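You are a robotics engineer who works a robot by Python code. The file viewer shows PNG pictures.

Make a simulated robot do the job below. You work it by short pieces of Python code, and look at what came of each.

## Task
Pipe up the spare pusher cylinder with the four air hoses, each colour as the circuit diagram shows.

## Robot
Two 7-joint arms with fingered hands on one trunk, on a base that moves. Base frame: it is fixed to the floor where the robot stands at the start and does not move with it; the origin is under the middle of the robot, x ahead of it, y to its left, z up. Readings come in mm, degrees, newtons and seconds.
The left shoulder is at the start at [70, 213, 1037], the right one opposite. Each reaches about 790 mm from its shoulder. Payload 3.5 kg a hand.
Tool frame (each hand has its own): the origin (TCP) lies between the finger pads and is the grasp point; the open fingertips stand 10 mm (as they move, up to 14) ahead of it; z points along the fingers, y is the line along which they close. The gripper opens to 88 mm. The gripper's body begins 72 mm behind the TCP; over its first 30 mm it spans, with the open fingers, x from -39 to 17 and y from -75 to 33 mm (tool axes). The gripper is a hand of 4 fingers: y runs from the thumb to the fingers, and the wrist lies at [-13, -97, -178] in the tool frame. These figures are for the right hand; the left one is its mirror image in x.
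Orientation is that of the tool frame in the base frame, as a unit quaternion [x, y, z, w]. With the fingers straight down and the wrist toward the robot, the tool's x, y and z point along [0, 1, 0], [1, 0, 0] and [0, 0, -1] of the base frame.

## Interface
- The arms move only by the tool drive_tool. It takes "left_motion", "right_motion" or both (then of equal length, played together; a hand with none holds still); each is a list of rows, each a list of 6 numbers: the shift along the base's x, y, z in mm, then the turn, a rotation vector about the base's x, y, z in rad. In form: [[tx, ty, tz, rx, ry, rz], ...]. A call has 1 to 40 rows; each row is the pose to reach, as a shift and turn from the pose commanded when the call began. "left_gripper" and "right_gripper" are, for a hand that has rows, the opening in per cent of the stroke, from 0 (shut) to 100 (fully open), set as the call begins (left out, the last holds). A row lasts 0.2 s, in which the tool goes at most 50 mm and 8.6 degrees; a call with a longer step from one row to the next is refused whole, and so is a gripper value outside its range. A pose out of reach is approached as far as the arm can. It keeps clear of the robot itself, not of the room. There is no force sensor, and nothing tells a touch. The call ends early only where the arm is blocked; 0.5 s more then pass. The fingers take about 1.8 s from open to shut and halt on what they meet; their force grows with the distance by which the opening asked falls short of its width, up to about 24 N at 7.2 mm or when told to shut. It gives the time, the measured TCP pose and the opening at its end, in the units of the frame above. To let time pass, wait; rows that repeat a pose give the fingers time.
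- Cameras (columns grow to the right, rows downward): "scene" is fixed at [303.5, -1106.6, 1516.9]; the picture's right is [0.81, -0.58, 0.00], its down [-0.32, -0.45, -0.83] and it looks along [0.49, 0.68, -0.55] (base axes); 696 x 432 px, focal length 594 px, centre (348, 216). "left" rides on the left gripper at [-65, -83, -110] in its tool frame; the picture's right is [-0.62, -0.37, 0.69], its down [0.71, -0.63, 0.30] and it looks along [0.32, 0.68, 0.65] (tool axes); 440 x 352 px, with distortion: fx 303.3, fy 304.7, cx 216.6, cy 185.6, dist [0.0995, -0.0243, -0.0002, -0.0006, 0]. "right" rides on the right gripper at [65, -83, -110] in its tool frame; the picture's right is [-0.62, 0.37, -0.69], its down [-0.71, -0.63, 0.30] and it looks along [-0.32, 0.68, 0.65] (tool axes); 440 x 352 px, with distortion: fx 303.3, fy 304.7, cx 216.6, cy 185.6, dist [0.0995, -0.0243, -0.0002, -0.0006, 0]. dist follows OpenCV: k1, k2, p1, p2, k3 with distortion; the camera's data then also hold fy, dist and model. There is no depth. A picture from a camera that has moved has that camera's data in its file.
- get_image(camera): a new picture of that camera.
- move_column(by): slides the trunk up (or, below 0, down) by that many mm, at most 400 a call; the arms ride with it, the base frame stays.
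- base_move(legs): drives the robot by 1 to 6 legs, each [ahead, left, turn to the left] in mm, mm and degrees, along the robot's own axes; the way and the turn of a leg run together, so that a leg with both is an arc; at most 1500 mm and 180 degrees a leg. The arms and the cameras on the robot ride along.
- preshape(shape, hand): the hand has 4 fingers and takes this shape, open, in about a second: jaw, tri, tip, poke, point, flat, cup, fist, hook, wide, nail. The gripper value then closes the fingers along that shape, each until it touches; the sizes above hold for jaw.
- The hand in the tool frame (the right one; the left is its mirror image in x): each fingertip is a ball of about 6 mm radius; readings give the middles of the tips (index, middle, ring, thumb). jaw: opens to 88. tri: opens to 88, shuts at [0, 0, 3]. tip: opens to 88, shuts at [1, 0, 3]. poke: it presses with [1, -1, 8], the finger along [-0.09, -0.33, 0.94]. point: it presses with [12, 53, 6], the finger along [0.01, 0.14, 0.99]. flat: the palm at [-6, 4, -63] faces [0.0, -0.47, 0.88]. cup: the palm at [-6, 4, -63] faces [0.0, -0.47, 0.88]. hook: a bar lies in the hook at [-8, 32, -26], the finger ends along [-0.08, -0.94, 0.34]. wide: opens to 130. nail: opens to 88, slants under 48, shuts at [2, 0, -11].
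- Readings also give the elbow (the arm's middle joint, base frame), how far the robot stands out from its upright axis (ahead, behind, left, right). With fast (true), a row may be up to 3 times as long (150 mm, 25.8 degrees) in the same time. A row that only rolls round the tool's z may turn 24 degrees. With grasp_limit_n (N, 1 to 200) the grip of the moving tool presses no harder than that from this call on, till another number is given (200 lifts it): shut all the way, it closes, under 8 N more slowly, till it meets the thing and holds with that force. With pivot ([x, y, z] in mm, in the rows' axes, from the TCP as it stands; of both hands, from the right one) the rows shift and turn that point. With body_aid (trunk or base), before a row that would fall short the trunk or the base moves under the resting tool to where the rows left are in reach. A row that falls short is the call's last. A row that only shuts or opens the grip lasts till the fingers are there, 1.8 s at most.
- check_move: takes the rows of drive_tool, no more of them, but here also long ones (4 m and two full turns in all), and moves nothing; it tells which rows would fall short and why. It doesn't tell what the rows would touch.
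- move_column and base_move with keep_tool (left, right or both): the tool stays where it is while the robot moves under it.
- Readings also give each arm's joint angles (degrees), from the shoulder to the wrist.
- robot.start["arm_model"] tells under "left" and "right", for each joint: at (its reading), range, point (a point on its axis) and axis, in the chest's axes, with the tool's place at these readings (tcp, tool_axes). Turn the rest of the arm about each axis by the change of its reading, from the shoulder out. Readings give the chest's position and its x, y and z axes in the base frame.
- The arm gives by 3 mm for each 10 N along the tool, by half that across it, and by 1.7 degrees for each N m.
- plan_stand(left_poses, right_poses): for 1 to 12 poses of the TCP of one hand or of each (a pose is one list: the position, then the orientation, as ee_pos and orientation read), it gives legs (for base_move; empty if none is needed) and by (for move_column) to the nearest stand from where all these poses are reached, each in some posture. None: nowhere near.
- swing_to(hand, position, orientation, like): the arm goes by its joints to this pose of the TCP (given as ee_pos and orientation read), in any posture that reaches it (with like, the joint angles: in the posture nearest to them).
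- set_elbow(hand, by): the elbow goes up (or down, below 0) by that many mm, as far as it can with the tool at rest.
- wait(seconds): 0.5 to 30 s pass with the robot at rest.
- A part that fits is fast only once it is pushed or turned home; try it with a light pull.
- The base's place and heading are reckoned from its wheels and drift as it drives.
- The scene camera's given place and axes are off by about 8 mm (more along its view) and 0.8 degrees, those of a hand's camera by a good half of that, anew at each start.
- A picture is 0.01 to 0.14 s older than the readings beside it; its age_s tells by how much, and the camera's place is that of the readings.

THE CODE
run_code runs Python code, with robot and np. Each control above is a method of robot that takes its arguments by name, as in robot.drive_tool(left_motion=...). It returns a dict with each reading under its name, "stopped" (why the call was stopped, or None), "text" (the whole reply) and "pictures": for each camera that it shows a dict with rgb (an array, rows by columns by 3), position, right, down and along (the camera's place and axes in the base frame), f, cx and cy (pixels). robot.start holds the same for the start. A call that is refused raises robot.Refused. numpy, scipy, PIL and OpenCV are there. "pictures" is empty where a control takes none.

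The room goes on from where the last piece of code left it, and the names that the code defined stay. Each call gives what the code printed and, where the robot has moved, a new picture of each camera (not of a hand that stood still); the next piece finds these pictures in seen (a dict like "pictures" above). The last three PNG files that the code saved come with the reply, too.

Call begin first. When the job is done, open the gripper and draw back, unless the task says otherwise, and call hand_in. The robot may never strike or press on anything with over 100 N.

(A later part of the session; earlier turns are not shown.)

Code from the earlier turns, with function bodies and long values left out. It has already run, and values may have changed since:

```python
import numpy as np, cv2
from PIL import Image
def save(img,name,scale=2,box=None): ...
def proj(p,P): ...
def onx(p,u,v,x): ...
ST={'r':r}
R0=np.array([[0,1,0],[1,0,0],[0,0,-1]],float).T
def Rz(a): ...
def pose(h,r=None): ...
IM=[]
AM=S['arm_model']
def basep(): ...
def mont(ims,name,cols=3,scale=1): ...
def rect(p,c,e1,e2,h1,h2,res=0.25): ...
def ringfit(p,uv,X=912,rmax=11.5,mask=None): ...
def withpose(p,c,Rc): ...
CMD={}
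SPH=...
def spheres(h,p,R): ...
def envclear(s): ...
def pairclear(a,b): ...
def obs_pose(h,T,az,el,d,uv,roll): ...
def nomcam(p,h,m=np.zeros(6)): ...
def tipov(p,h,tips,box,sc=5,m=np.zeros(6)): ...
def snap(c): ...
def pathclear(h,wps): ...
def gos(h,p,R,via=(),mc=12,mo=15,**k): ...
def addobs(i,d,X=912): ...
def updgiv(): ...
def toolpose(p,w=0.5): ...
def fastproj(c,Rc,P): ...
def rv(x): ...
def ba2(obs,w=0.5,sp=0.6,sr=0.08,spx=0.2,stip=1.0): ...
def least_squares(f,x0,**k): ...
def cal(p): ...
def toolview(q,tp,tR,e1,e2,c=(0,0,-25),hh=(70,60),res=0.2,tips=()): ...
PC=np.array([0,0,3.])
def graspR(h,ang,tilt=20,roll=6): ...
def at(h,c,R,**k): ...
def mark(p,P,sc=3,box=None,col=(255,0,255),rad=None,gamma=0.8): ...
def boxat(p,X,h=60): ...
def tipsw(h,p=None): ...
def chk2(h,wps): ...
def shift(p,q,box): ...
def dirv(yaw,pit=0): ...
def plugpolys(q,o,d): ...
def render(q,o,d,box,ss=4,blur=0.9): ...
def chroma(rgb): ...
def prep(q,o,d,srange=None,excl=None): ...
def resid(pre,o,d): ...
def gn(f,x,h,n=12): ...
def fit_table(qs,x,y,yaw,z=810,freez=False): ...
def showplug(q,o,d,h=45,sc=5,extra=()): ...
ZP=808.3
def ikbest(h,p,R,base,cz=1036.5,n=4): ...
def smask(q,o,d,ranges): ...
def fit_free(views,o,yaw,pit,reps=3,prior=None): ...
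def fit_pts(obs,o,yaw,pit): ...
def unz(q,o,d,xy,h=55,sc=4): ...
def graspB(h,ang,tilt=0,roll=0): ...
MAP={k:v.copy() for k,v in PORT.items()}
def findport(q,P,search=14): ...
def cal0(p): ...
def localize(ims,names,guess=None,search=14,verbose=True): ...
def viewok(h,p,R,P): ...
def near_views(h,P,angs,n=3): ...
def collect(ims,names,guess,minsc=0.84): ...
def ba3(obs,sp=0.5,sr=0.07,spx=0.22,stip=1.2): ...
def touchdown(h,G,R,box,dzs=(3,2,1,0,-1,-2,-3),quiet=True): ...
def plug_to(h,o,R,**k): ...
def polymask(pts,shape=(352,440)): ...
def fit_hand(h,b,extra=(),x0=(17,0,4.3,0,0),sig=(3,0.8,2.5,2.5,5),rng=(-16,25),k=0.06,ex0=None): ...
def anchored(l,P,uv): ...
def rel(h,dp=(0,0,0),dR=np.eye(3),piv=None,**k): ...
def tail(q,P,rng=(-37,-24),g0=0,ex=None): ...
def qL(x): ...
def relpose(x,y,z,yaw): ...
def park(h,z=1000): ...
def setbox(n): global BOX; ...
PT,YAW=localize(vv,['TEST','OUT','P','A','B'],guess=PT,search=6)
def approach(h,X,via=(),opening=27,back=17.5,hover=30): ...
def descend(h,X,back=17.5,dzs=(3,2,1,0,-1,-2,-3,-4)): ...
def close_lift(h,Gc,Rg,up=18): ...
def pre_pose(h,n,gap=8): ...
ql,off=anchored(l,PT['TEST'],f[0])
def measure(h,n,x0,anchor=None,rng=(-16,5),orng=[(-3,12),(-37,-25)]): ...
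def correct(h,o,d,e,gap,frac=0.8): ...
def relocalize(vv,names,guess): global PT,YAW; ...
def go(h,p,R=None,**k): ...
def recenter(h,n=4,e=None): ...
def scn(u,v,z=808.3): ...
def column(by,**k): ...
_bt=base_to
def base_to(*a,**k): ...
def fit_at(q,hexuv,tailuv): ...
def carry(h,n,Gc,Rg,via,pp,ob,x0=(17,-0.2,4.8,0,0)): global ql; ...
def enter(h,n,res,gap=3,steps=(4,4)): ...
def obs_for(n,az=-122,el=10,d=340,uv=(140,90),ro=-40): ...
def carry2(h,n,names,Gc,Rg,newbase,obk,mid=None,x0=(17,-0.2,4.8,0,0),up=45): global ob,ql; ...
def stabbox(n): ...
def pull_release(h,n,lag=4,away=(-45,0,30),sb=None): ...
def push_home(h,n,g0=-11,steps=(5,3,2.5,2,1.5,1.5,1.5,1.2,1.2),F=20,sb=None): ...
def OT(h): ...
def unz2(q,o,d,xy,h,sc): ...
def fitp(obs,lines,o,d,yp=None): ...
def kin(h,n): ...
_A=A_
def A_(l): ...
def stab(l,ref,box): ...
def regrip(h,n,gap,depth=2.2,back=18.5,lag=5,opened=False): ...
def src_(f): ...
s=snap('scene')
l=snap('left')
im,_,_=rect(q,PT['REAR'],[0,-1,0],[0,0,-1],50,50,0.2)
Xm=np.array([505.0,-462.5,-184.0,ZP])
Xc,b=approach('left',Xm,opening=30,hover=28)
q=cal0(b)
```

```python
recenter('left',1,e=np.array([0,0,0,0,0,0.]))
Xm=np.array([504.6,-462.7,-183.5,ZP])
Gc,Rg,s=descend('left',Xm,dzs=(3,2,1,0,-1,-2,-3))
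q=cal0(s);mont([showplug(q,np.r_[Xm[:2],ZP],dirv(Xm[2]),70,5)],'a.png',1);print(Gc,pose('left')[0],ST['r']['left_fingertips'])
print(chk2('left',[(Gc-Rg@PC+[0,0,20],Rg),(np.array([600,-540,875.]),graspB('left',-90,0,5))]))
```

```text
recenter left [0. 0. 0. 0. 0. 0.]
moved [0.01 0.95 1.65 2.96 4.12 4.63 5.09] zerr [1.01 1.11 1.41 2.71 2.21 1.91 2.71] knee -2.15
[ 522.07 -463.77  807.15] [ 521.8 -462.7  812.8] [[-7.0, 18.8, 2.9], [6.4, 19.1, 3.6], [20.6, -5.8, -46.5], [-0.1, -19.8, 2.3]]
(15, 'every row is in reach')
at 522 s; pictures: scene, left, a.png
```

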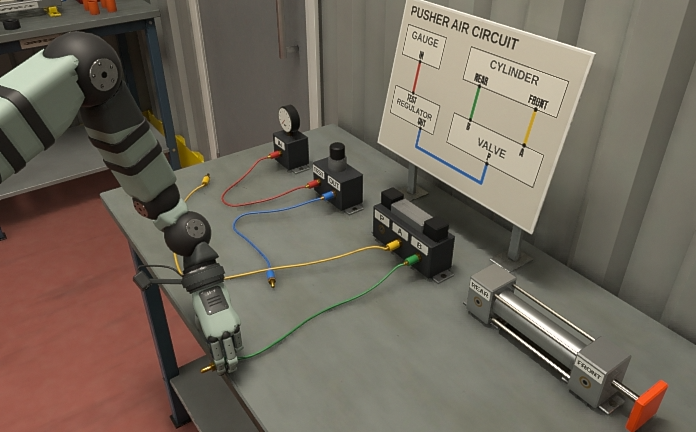

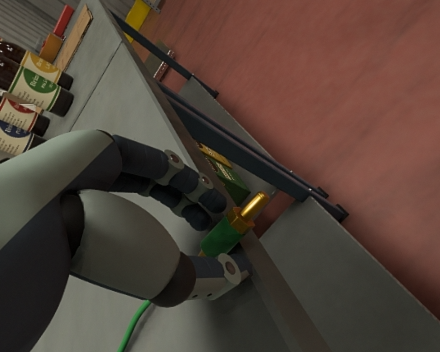

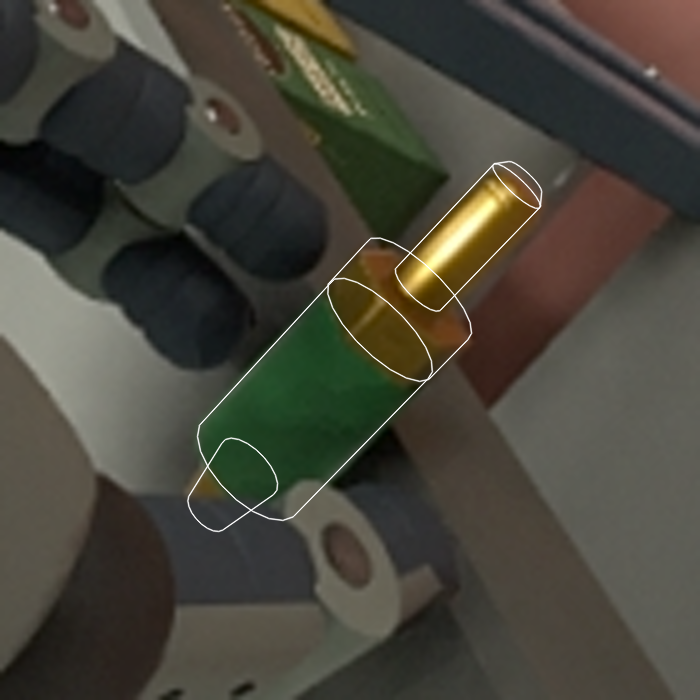

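```python
setbox('REAR')
pp=pre_pose('left','REAR',10);ob=obs_for('REAR')
print(pp[0],ob[0],envclear(spheres('right',*ob)),envclear(spheres('right',ob[0]+[-40,-120,40],ob[1])),pairclear(spheres('right',*ob),spheres('left',*pp)))
for cz in (1157,1100,1037):
  for by in (-670,-700,-730):
    bs=(245,by,-35)
    a=ikbest('left',pp[0]+[25,0,0],pp[1],bs,cz);b_=ikbest('right',*ob,bs,cz);c_=ikbest('left',PT['REAR']+[-120,30,40],graspB('left',-25,22),bs,cz)
    print(cz,by,a[0].round(),round(a[1],1),'|',b_[0].round(),round(b_[1],1),b_[2][3].round(),b_[2][-2].round(),'|',round(c_[1],1))
print(AM['left']['range'])
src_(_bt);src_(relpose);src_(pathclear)
```

```text
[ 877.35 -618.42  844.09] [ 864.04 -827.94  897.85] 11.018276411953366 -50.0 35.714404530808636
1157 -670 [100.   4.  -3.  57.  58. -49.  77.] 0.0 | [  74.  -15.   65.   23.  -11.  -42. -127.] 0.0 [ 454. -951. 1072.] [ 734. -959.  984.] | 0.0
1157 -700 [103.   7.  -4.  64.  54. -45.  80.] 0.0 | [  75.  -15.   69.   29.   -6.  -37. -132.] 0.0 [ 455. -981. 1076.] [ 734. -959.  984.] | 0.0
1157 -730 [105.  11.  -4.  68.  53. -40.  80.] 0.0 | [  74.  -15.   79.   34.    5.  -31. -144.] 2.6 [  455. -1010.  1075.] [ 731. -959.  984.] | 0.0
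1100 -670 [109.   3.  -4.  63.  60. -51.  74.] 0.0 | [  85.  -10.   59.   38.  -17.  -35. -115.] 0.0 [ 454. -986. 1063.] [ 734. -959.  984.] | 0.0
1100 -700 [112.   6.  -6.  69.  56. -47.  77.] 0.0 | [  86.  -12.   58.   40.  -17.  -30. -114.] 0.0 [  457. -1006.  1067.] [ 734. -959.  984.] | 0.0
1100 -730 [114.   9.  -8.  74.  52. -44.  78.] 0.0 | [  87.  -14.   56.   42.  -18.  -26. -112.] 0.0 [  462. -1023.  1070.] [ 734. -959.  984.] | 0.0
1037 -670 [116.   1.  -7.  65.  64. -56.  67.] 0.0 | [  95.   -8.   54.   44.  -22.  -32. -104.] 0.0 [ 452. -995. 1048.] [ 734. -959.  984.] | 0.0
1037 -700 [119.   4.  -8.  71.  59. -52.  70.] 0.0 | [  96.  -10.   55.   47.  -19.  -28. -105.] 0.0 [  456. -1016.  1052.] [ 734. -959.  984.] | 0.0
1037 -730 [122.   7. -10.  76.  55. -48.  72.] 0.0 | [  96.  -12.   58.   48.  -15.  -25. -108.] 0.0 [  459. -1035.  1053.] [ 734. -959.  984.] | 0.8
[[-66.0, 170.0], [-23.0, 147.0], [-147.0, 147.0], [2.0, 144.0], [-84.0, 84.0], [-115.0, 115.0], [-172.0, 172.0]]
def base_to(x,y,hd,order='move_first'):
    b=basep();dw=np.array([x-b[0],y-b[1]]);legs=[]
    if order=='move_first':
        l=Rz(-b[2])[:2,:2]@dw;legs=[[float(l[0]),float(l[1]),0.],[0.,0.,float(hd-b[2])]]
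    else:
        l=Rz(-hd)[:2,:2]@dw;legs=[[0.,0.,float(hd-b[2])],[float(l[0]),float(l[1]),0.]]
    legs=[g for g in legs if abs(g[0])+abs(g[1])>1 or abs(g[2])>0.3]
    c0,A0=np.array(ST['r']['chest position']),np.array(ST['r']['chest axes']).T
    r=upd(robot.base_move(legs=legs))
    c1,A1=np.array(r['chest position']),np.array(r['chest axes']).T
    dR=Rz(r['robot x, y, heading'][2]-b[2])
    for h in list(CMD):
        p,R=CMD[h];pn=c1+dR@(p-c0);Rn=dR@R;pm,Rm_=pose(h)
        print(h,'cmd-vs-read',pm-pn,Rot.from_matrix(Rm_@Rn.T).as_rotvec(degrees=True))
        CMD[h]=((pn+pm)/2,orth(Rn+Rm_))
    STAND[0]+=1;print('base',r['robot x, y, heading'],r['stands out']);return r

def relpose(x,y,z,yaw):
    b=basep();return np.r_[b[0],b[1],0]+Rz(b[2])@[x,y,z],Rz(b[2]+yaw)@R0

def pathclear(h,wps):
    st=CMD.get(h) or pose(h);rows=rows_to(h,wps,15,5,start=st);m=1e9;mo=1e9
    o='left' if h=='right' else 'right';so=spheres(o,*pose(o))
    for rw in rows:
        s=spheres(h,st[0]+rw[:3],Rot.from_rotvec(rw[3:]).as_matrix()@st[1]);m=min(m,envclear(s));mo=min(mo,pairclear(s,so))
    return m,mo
at 522 s; pictures: none, as the robot has not moved
```

```python
sl=spheres('left',pp[0]+[10,0,0],pp[1])
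for az in (-122,-128,-135):
  for d in (300,320,340):
    for ro in (-40,-25):
      ob=obs_for('REAR',az=az,d=d,ro=ro);so=spheres('right',*ob)
      b_=ikbest('right',*ob,(245,-680,-35),1157,n=2)
      print(az,d,ro,ob[0].round(),'env',round(envclear(so)),'pair',round(pairclear(so,sl)),b_[0].round(),round(b_[1],1),b_[2][-2].round())
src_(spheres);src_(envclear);print(SPH)
r_=snap('right');save(r_['rgb'],'a.png',2)
```

```text
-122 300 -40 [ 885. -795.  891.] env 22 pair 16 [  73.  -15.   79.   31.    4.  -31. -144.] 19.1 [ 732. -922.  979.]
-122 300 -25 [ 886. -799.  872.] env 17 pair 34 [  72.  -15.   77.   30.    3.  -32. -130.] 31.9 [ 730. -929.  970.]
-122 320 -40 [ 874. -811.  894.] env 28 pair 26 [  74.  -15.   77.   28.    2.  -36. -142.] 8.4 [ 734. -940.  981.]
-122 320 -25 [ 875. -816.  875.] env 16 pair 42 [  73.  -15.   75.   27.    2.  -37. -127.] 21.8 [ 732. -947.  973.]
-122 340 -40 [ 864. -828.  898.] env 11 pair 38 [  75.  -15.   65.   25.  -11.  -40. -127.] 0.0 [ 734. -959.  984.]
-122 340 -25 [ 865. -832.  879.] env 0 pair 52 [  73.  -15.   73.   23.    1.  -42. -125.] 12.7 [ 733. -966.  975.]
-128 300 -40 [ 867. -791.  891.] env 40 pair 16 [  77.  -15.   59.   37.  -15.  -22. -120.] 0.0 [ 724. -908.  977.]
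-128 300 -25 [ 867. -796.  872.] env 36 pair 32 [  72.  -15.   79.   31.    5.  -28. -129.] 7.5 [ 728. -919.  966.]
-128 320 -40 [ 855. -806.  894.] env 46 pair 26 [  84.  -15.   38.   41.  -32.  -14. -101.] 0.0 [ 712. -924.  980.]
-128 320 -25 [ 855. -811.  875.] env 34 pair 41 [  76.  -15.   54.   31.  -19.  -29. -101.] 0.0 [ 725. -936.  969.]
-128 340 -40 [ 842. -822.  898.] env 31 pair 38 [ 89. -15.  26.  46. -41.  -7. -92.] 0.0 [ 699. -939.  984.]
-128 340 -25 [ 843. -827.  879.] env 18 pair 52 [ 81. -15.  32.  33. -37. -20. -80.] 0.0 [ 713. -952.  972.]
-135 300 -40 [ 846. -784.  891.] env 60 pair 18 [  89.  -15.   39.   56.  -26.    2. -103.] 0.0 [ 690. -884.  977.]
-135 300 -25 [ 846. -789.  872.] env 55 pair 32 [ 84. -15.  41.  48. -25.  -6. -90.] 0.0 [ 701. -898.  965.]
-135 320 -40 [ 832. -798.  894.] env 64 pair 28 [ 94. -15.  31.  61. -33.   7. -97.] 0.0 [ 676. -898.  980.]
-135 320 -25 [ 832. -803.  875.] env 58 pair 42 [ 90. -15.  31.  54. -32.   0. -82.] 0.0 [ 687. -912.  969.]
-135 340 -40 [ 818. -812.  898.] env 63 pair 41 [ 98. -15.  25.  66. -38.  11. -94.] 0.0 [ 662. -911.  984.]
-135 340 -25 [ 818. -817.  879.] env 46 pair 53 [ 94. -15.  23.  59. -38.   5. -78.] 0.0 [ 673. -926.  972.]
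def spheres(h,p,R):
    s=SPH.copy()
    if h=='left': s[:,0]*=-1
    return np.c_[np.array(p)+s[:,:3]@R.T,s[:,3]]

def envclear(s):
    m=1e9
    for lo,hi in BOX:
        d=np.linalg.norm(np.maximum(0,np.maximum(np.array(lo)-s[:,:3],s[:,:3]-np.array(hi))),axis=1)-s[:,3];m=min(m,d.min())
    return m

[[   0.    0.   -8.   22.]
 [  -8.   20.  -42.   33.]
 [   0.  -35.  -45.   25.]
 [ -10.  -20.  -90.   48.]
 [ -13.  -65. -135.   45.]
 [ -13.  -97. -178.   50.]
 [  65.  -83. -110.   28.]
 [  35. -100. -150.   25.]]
at 522 s; pictures: a.png
```

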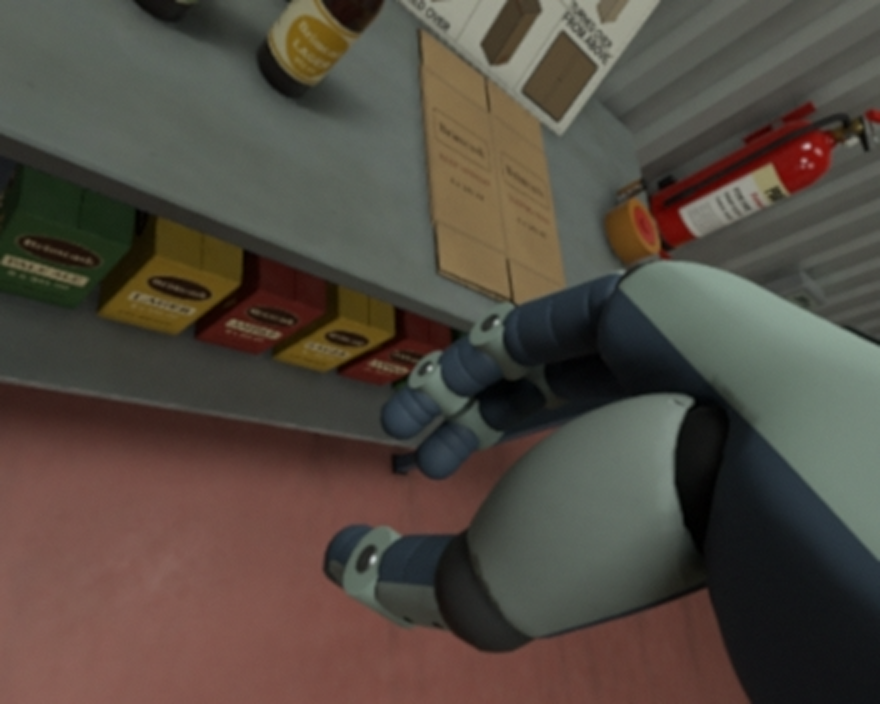

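```python
obk=dict(az=-128,d=330,ro=-40);ob=obs_for('REAR',**obk)
stg=ob[0]+[-100,-40,45];print('stage clear',envclear(spheres('right',stg,ob[1])),pairclear(spheres('right',stg,ob[1]),spheres('left',PT['REAR']+[-120,30,40],graspB('left',-25,22))))
nb=(245,-680,-35.6);db=np.r_[np.array(nb[:2])-basep()[:2],0]
sn=stg-db;print(sn)
via=[(np.array([380,-900,1080.]),Rz(10)@R0)]
print(chk2('right',via+[(sn,ob[1])]),pathclear('right',via+[(sn,ob[1])]))
gos('right',sn,ob[1],via=via,step=40,astep=8)
print(ST['r']['right_joint angles'],ST['r']['right_elbow'],ST['r']['left_ee_pos'])
print(chk2('left',[(Gc-Rg@PC+[0,0,20],Rg),(np.array([570,-515,880.]),graspB('left',-90,0,5))]),pairclear(spheres('right',*pose('right')),spheres('left',[570,-515,880.],graspB('left',-90,0,5))))
```

```text
stage clear 48.30456701785789 123.57153982380089
[ 518.32 -736.78  941.11]
(18, 'every row is in reach') (np.float64(123.48221947329671), np.float64(215.87120631322216))
right at [ 519.9 -737.   941.7] err [ 1.58 -0.22  0.59] ang [ 0.2  -0.16 -0.04] open 23.7
[92.6, 15.9, 58.8, 90.2, -14.7, -5.0, -128.2] [152.6, -988.2, 1160.2] [522.2, -464.2, 812.9]
(15, 'every row is in reach') 90.19433348168769
at 526 s; pictures: scene, right
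```

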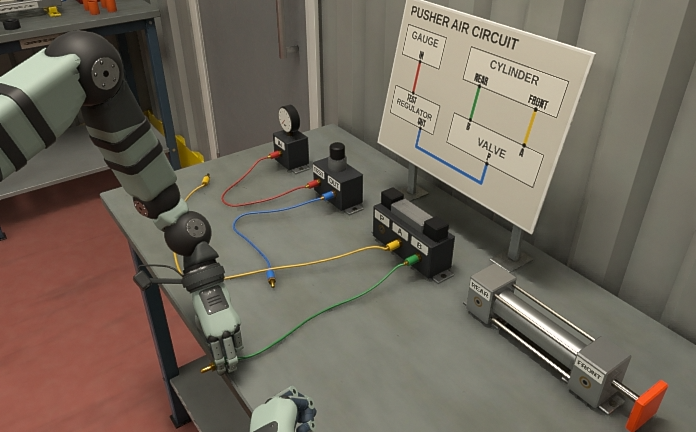

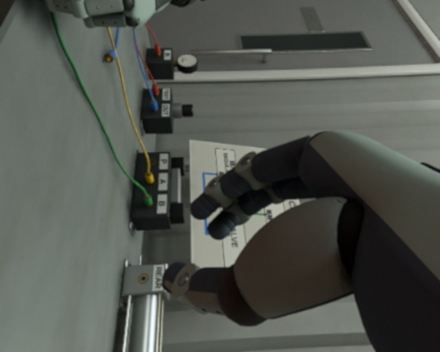

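```python
res=carry2('left','REAR',('REAR','FRONT','P'),Gc,Rg,(245,-680,-35.6),obk,mid=(np.array([570,-515,880.]),graspB('left',-90,0,5)))
if res: mont(res[4],'a.png',3)
```

```text
opening 7.4
left at [ 568.3 -514.4  882.2] err [-1.7  0.6  2.2] ang [-0.33 -0.19  0.07] open 7.9
right cmd-vs-read [-0.62 -2.27  2.49] [ 0.05 -0.3  -0.22]
left cmd-vs-read [-1.83 -3.12  2.4 ] [-0.33 -0.19 -0.13]
base [248.8, -677.7, -35.4] [529.0, 265.0, 403.0, 342.0]
left at [ 800.7 -593.7  881.2] err [ 0.2 -4.7  1.2] ang [ 0.24 -0.14 -0.02] open 8.1
left at [ 805.7 -615.9  878.7] err [ 0.2 -1.9  0.7] ang [0.37 0.14 0.13] open 8.0
308 REAR [382.24 130.74] 2 0.98 3.8
308 P [154.51  82.68] 2 0.78 5.7
309 REAR [390.63 144.08] 2 0.98 4.3
shift [ 8.47  9.7  -1.66] yaw 0.48 cost 2.2 n 9
[[-0.07  0.12 -0.06]
 [ 0.06 -0.14  0.16]]
{'P': array([ 919.15, -356.13,  838.68]), 'REAR': array([ 921.16, -618.1 ,  838.14])}
recenter left [ 0.2  -3.3   0.95  0.31 -0.    0.06]
left at [ 879.9 -618.   841.6] err [ 1.9  -0.39 -0.64] ang [-0.3  -0.3  -0.29] open 8.0
right at [ 854.7 -815.   895.2] err [ 5.52 -1.72  0.95] ang [ 0.22 -0.05 -0.03] open 23.7
anchor [ 0.72 -0.92 -1.65] (0.8355377912521362, np.float64(4.657317815687022))
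own [-16.31  -0.14   6.71   1.04   5.12]
in hand [-16.14   0.25   7.22   2.42   3.68] tip-port [-9.12  1.31 -3.91] yaw 2.4 pitch -1.3 open 7.9
at 542 s; pictures: scene, right, left, a.png
```

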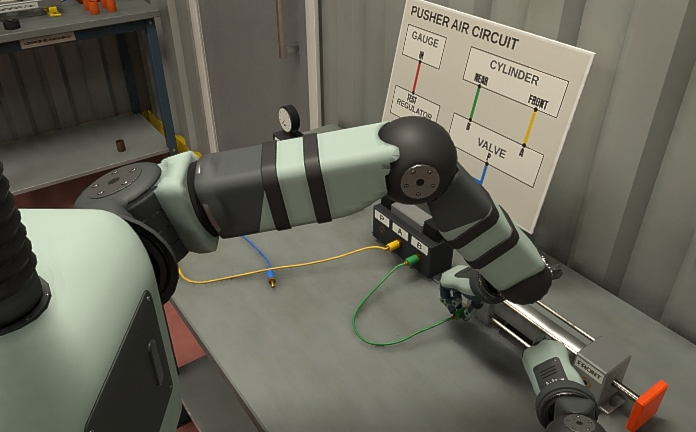

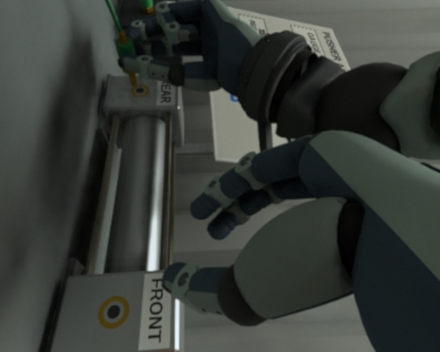

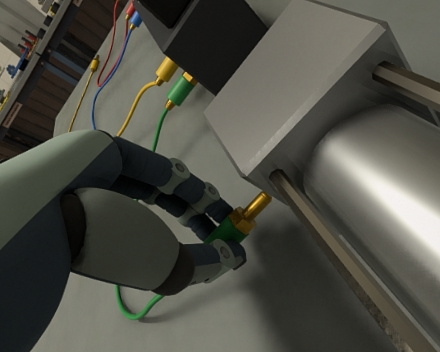

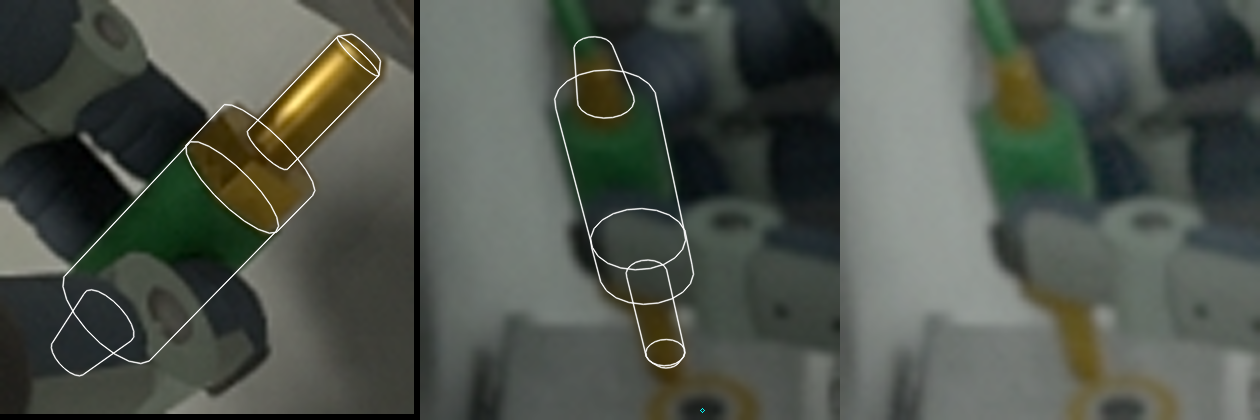

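```python
X,o,d,e=res[:4]
lob=IM[-1];bob=IM[-2];print(lob['cam'],bob['cam'],lob['id'])
q=_A(lob);bx=[105,20,175,110]
im=mark(q,[PT['REAR'],o+16*d,o-35.5*d,o-28*d],10,bx,gamma=0.5)
for u in range(110,175,10): cv2.putText(im,str(u),(int((u-bx[0]+0.5)*10)-12,12),0,0.4,(255,255,0),1);cv2.line(im,(int((u-bx[0]+0.5)*10),14),(int((u-bx[0]+0.5)*10),22),(255,255,0),1)
for v in range(30,110,10): cv2.putText(im,str(v),(0,int((v-bx[1]+0.5)*10)+4),0,0.4,(255,255,0),1);cv2.line(im,(24,int((v-bx[1]+0.5)*10)),(32,int((v-bx[1]+0.5)*10)),(255,255,0),1)
Image.fromarray(im).save('a.png')
print(proj(q,np.array([PT['REAR'],o+16*d,o-35.5*d,o-28*d])))
qq=cal0(lob)
for n in ('REAR','FRONT'):
    f=findport(qq,PT[n],10);print(n,None if f is None else (f[0],f[1].keys(),f[2:],onx(q,*f[0],PT[n][0]),PT[n]))
print(q['position'])
```

```text
right left 313
[[139.44  89.89]
 [133.63  81.28]
 [121.41  29.56]
 [123.48  38.28]]
REAR (array([139.48,  89.88]), dict_keys([]), (0.8333966135978699, np.float64(4.889195234775206)), array([ 921.16, -618.09,  838.19]), array([ 921.16, -618.1 ,  838.14]))
FRONT (array([113.31, 311.3 ]), dict_keys([]), (0.9753214120864868, np.float64(1.9452127863799282)), array([ 922.13, -828.4 ,  838.27]), array([ 922.13, -830.29,  838.84]))
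[ 716.77 -876.94  894.64]
at 542 s; pictures: a.png
```

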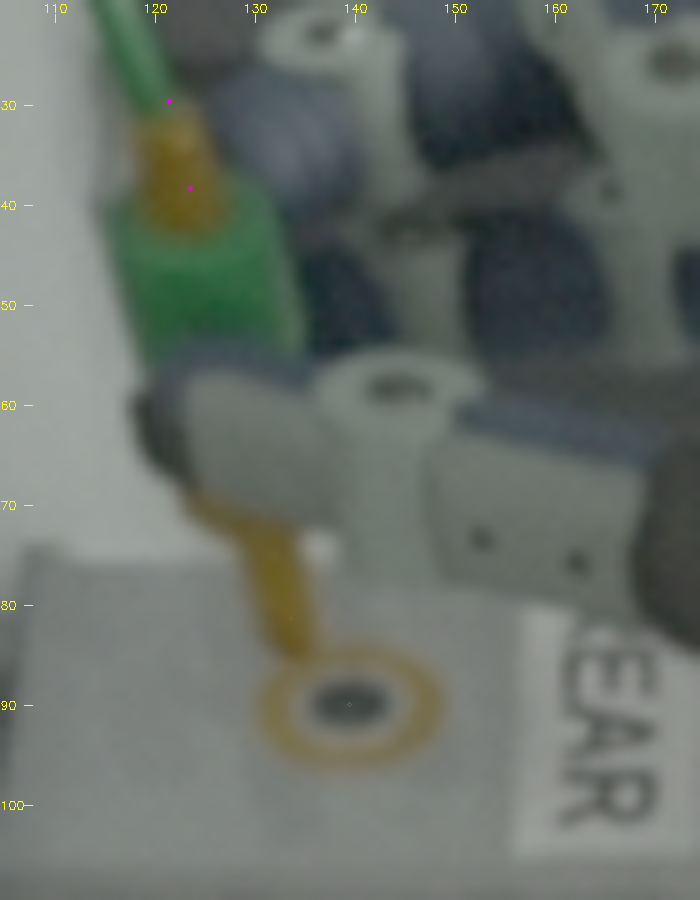

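```python
dl=np.array([-1.2,-0.9,2.0])
for n in PT: PT[n]=PT[n]+dl
ql=withpose(ql,ql['position']+dl,np.array([ql['right'],ql['down'],ql['along']]).T);setbox('REAR')
q=_A(lob);qo=cal0(bob)
tp,R=toolpose(bob)
own=[(qo,s_,proj(qo,o+s_*d)[0],0.5) for s_ in (16,0,-6)]
o2,d2,rs=fitp(own+[(q,16,np.array([133.7,83.7]),0.6),(q,-35.5,np.array([121.2,32.]),0.6),(q,-28,np.array([123.4,40.8]),0.6)],[],o,d)
e2=Rz(-YAW)@(o2+16*d2-PT['REAR']);print(rs,'e',e2,'inhand',R.T@(o2-tp),'yaw',np.degrees(np.arctan2(d2[1],d2[0]))-YAW,'pitch',np.degrees(np.arcsin(d2[2])))
oh=R.T@(o2-tp);dh=R.T@d2
correct('left',o2,d2,e2,3)
o3,d3,e3,b=kin('left','REAR');l=snap('right')
mont([showplug(cal0(b),o3,d3,45,4.6),showplug(_A(l),o3,d3,35,6,[PT['REAR']]),mark(l,[],6,boxat(ql,o3-10*d3,35),gamma=0.5)],'a.png',3)
```

```text
[ 0.56 -0.36 -0.1   0.12 -0.29  0.24  0.29 -0.27 -0.02  0.04 -0.1  -0.18] e [-7.2   0.44 -4.01] inhand [-16.92  -1.16   5.38] yaw 1.7049947467171471 pitch -0.704131339575564
left at [ 881.9 -617.5  846.4] err [-0.28 -0.25  0.47] ang [-0.06 -0.15 -0.09] open 7.4
by reading [-4.7   0.17  1.51] by command [-4.64  1.05  0.99] yaw 0.40755627766393926 pitch -0.1877937041631703
at 543 s; pictures: scene, left, a.png
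```

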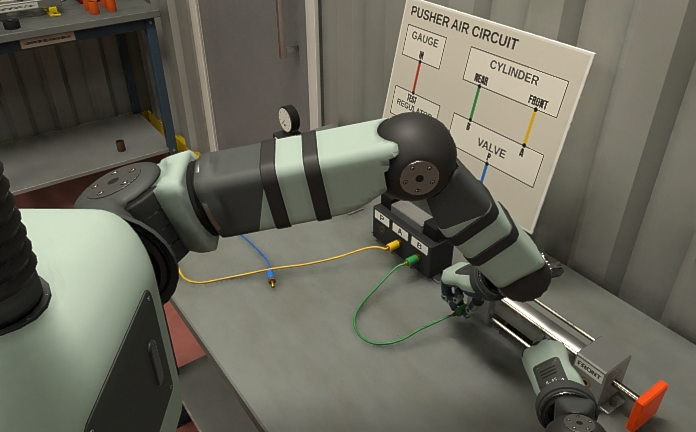

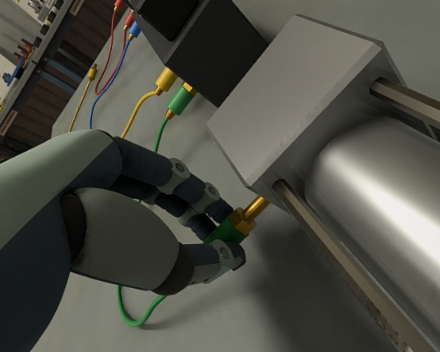

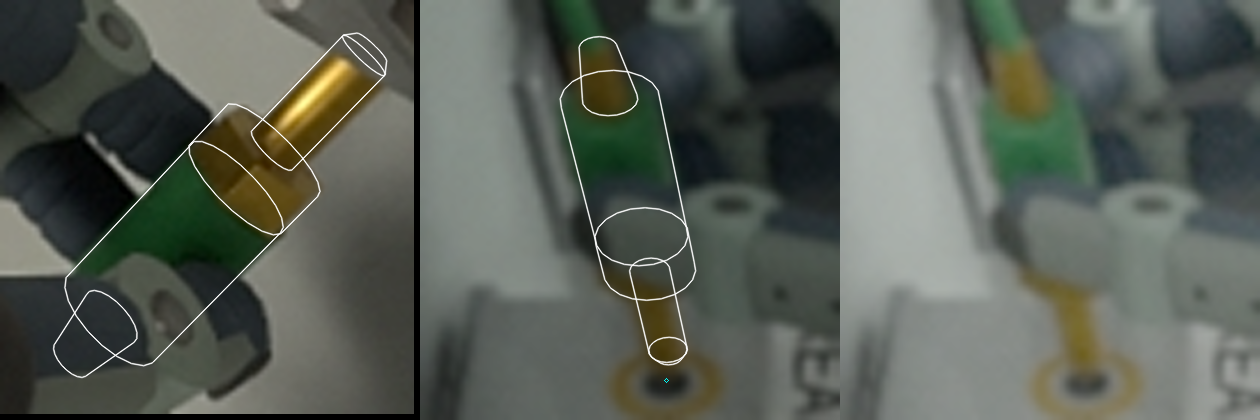

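```python
n='REAR';h='left';a=dirv(YAW);bx=boxat(ql,PT[n]-a*18,35);L=[l];b0=b
rel(h,a*2.5+[0,-0.3,-0.6],step=2,hold=1);L.append(snap('right'))
for dx in (3.5,3.5):
    rel(h,a*dx,step=2,hold=1);L.append(snap('right'));print(ST['r'][h+'_fingertips'],ST['r'][h+'_opening'])
bo=[185,180,290,285]
mont([mark(x,[],6,bx,gamma=0.55) for x in L]+[mark(b0,[],4,bo),mark(snap(h),[],4,bo)],'a.png',3)
sb=[100,92,180,150]
for x in L:
    q,sh=stab(x,ql,sb);print(sh,tail(q,PT[n],g0=-16))
```

```text
left at [ 885.5 -618.   846.4] err [ 0.82 -0.48  1.07] ang [-0.06 -0.15 -0.09] open 7.4
left at [ 888.7 -617.8  846.5] err [ 0.52 -0.3   1.17] ang [-0.06 -0.15 -0.09] open 7.4
[[-7.1, 9.7, 3.9], [5.7, 9.7, 3.9], [21.2, -3.9, -54.3], [-0.2, -11.3, 3.2]] 7.4
left at [ 892.  -616.9  846.4] err [0.32 0.57 1.07] ang [-0.06 -0.03 -0.08] open 7.4
[[-7.1, 9.7, 3.9], [5.7, 9.7, 3.9], [21.2, -3.9, -54.3], [-0.2, -11.3, 3.2]] 7.4
[0.07 0.51] [-20.34   0.89]
[0.03 0.51] [-17.84   0.63]
[0.04 0.62] [-14.22   0.94]
[-0.1   0.91] [-12.73   0.97]
at 545 s; pictures: scene, left, a.png
```

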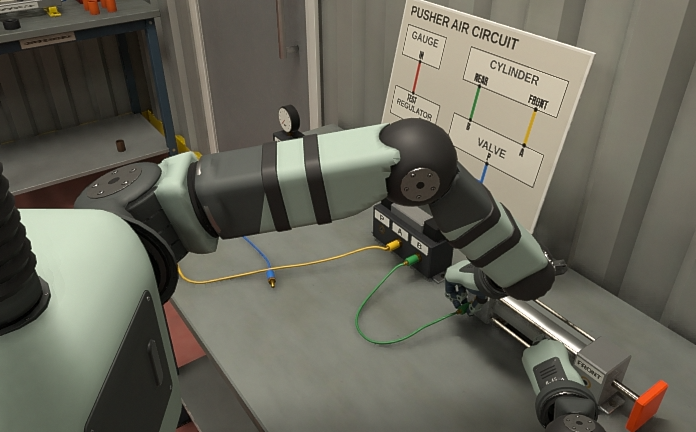

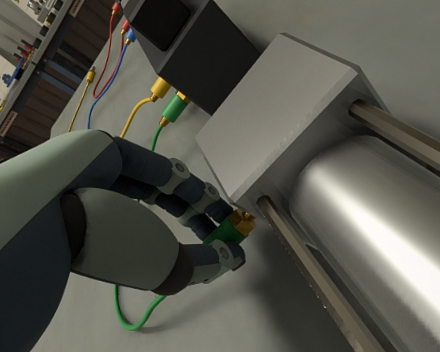

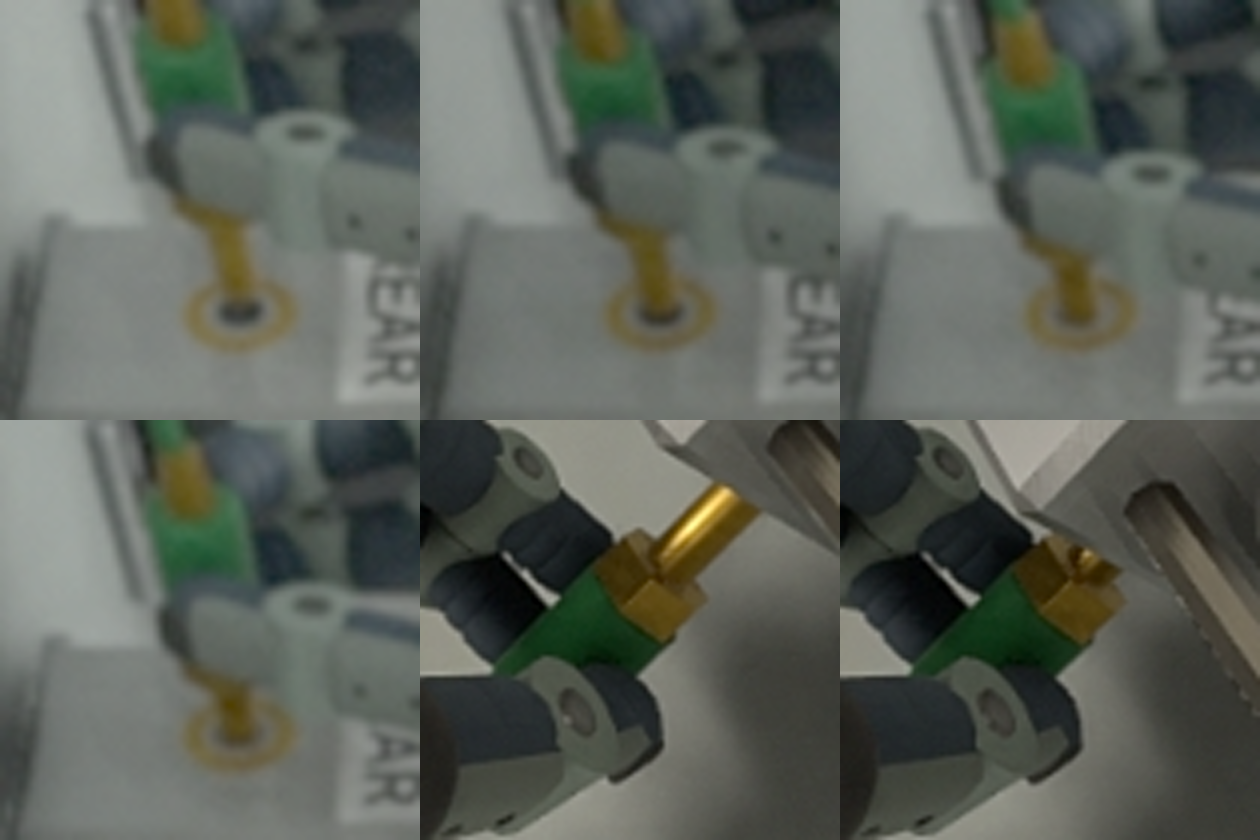

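```python
L=[]
for dp in (a*3+[0,0.4,-0.5],a*3):
    rel(h,dp,step=2,hold=1);x=snap('right');q,sh=stab(x,ql,sb);L.append(x);print(ST['r'][h+'_fingertips'],ST['r'][h+'_opening'],sh,tail(q,PT[n],g0=-9))
mont([mark(x,[],6,bx,gamma=0.55) for x in L]+[mark(snap(h),[],4,bo)],'a.png',3)
```

```text
left at [ 893.2 -617.8  842.8] err [-1.48 -0.76 -2.03] ang [-0.06 -0.03 -0.08] open 7.2
[[-7.1, 9.7, 3.9], [5.7, 9.7, 3.9], [21.2, -3.9, -54.3], [-0.2, -11.3, 3.2]] 7.2 [-0.3   1.53] [-11.56  -0.77]
left at [ 897.3 -617.3  843. ] err [-0.38 -0.28 -1.83] ang [-0.06 -0.03 -0.08] open 7.1
[[-7.1, 9.7, 3.9], [5.7, 9.7, 3.9], [21.2, -3.9, -54.3], [0.9, -11.5, 2.9]] 7.1 [-0.33  1.74] [-9.45 -1.09]
at 547 s; pictures: scene, left, a.png
```

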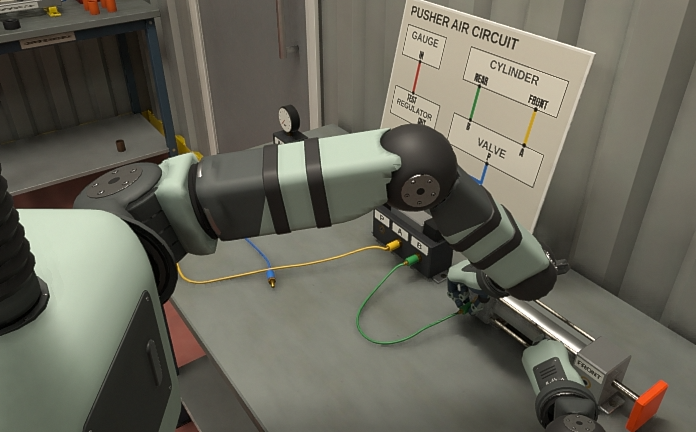

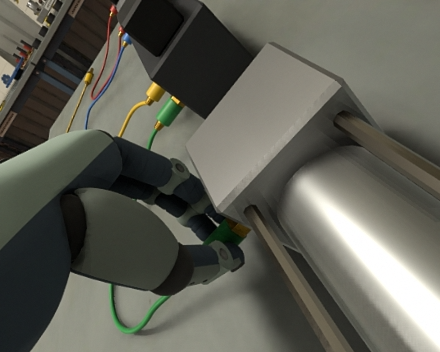

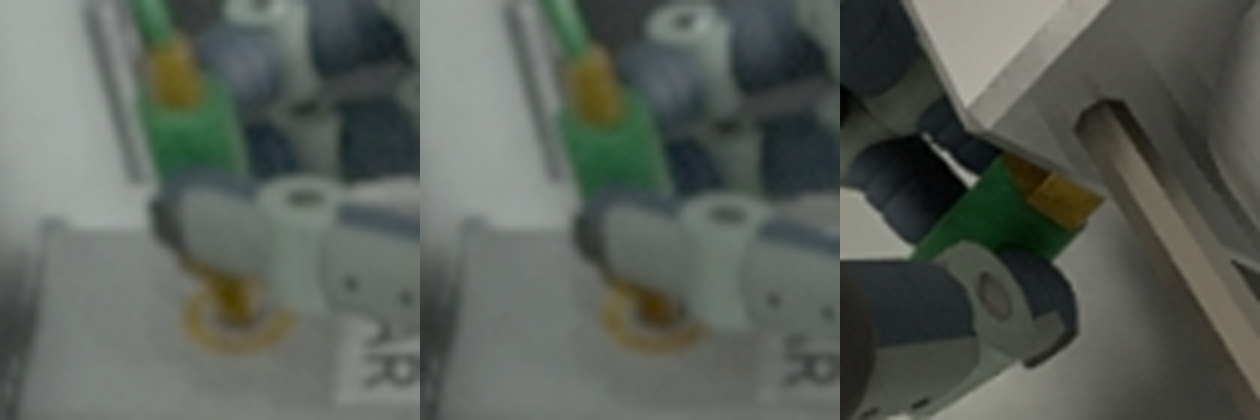

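```python
rel(h,[0,0,1.2],hold=0,quiet=True)
ims=push_home(h,n,g0=-9.4,steps=(2.5,2.5,2),F=12,sb=sb)
mont(ims,'a.png',3);print(pose(h)[0],CMD[h][0])
```

```text
step 2.5 gap [-7.89  1.48] shift [-0.38  1.74] lag 2.3 8.2 [[-7.1, 9.7, 2.7], [8.0, 8.8, 3.1]]
step 2.5 gap [-6.79  1.4 ] shift [-0.66  2.19] lag 1.4 8.2 [[-7.1, 9.7, 2.7], [8.0, 8.8, 3.1]]
step 2 gap [-6.36  1.64] shift [-0.89  2.46] lag 2.9 8.3 [[-7.1, 9.7, 2.7], [6.2, 10.2, 3.1]]
[ 901.8 -617.2  845.6] [ 904.68 -616.96  846.03]
at 550 s; pictures: scene, left, a.png
```

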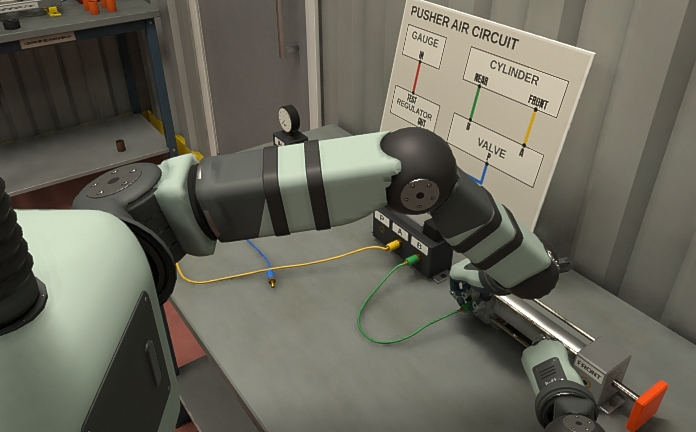

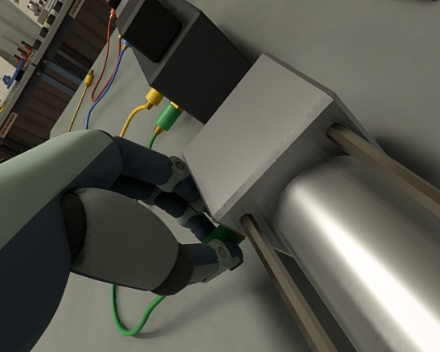

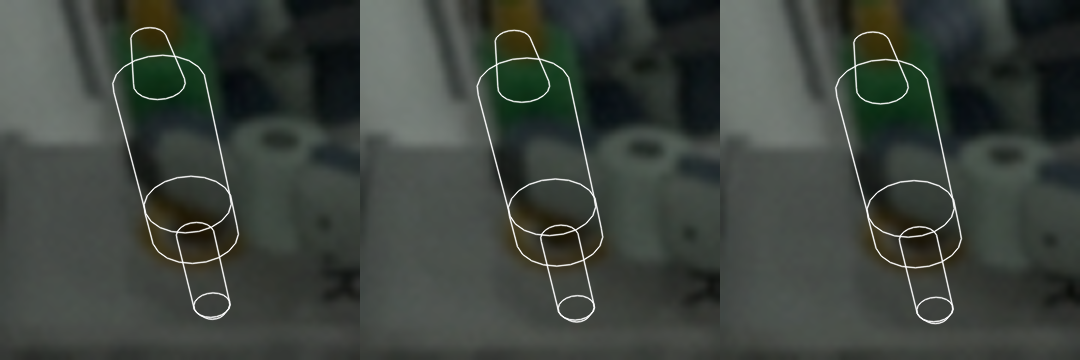

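```python
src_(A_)
g,ims=regrip(h,n,-6.4,lag=3)
mont(ims+[mark(IM[-1],[],6,bx,gamma=0.5),mark(IM[-3],[],6,bx,gamma=0.5)],'a.png',3);print(pose(h)[0],CMD[h][0])
```

```text
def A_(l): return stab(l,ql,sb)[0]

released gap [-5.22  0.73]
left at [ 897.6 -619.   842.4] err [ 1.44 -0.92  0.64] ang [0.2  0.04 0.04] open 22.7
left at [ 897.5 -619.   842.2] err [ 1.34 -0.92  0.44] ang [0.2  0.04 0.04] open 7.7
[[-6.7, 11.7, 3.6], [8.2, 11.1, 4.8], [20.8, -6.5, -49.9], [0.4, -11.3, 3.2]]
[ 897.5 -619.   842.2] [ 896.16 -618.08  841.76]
at 555 s; pictures: scene, left, a.png
```

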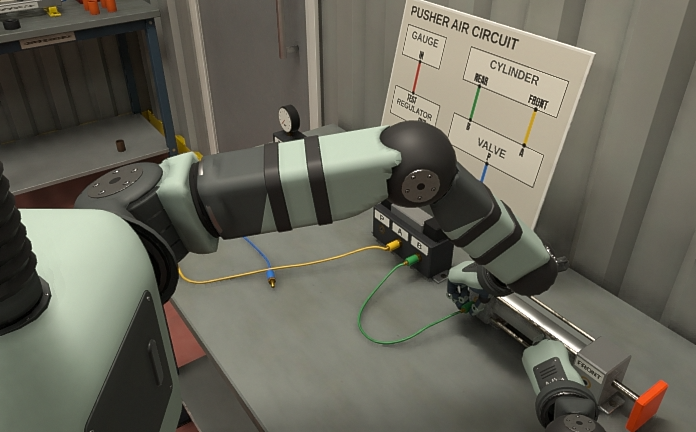

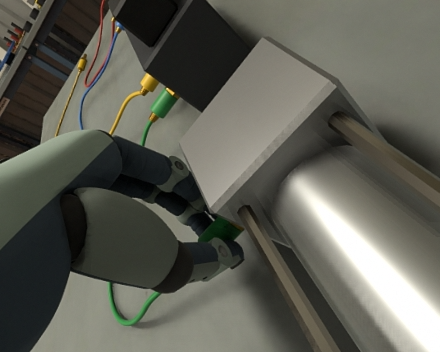

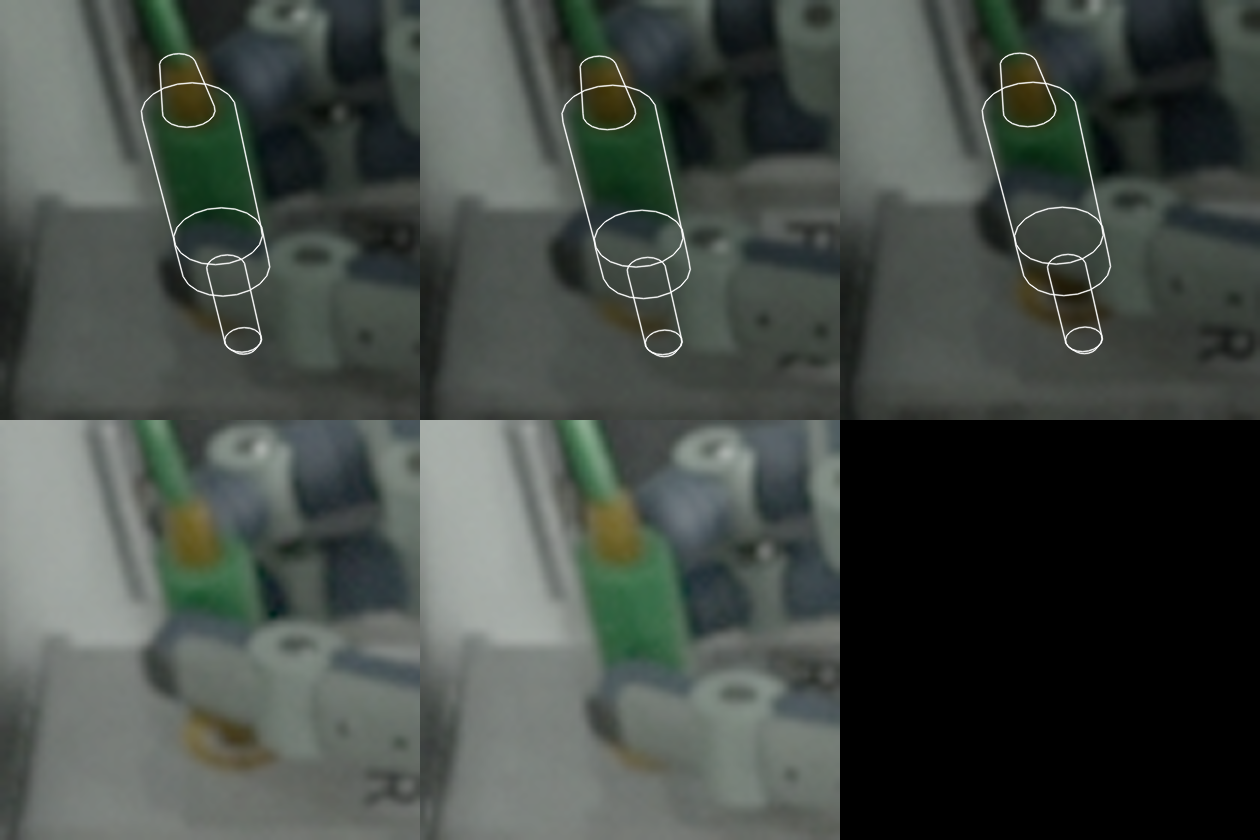

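```python
print(tail(A_(IM[-1]),PT[n],g0=-5))
ims=push_home(h,n,g0=-5.2,steps=(3,2.5,2,1.5,1.5,1.2,1.2),F=20,sb=sb)
mont(ims,'a.png',4);print(pose(h)[0],CMD[h][0])
```

```text
[-5.2   0.35]
step 3 gap [-5.83  1.14] shift [-0.46  2.04] lag 1.7 6.3 [[-7.2, 11.0, 2.5], [6.3, 11.0, 4.4]]
step 2.5 gap [-6.29  1.32] shift [-0.74  2.52] lag 2.6 6.3 [[-7.2, 11.0, 2.5], [6.8, 10.7, 3.9]]
step 2 gap [-6.14  1.49] shift [-0.77  2.84] lag 4.1 6.3 [[-6.7, 10.4, 2.9], [6.8, 10.7, 3.9]]
step 1.5 gap [-5.15  1.39] shift [-1.06  3.03] lag 5.1 6.3 [[-6.7, 10.4, 2.9], [6.8, 10.7, 3.9]]
step 1.5 gap [-1.01  0.31] shift [-0.65  2.45] lag 3.1 6.3 [[-6.7, 10.4, 2.9], [6.8, 10.7, 3.9]]
[ 903.6 -617.3  841.1] [ 906.66 -617.99  841.76]
at 559 s; pictures: scene, left, a.png
```

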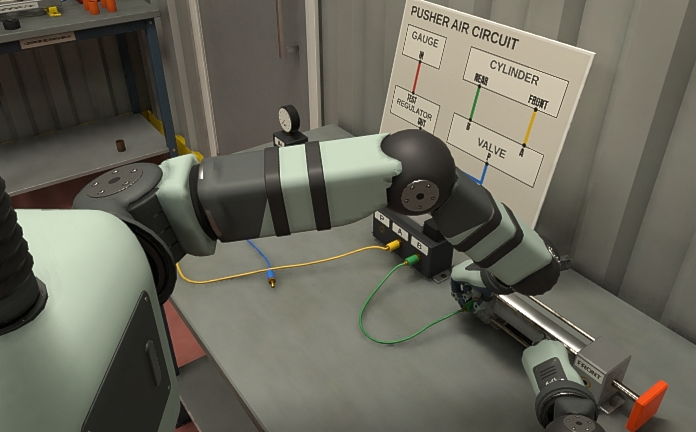

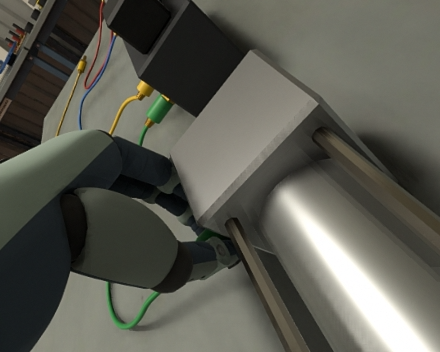

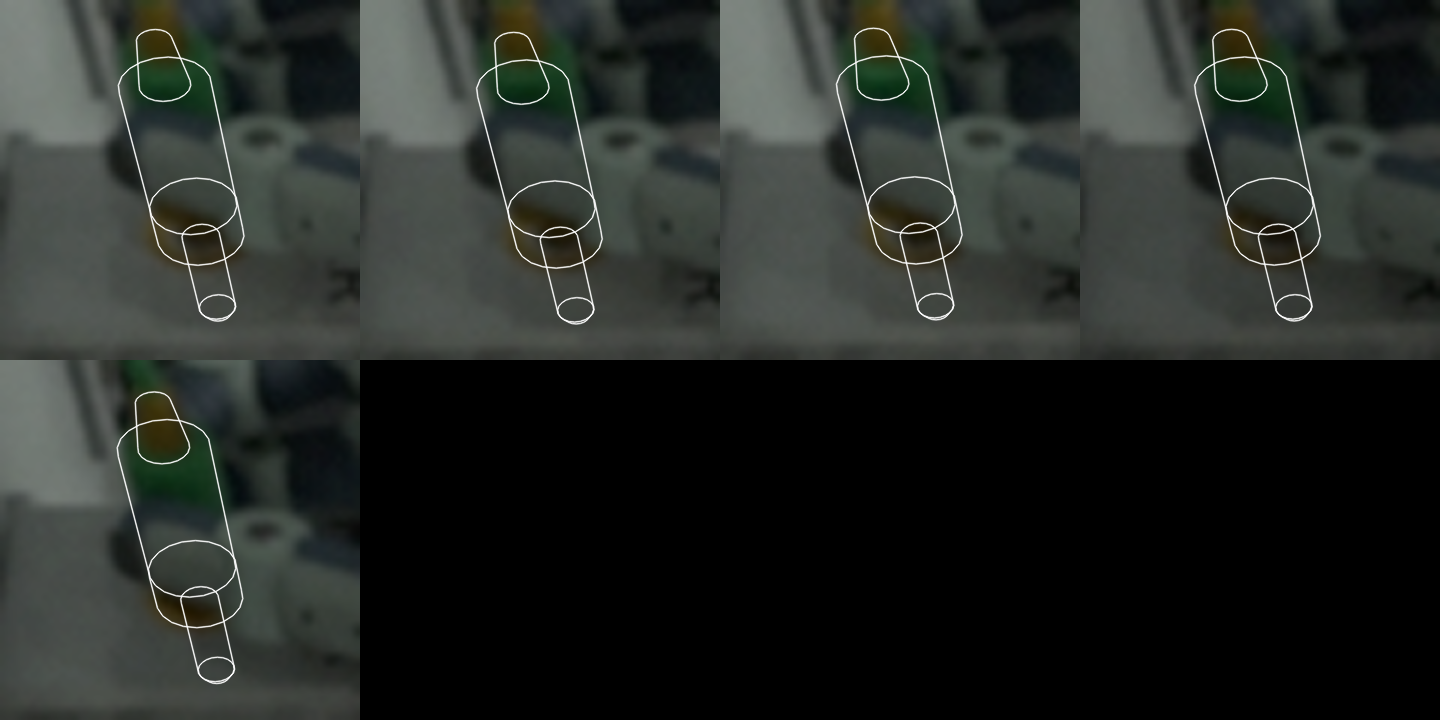

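```python
ims=push_home(h,n,g0=-1,steps=(1.5,),F=20,sb=sb)
ims2=pull_release(h,n,lag=4,sb=sb)
mont(ims2+[mark(IM[-1],[],6,bx,gamma=0.5)],'a.png',4)
```

```text
step 1.5 gap [-0.46  0.57] shift [-1.04  2.26] lag 4.7 6.3 [[-7.1, 12.0, 3.1], [6.8, 10.7, 3.9]]
relaxed [-0.28  0.66] lag 1.0
pulled [-0.74  0.75] lag -1.4 7.3
free [0.31 0.88]
at 566 s; pictures: scene, left, a.png
```

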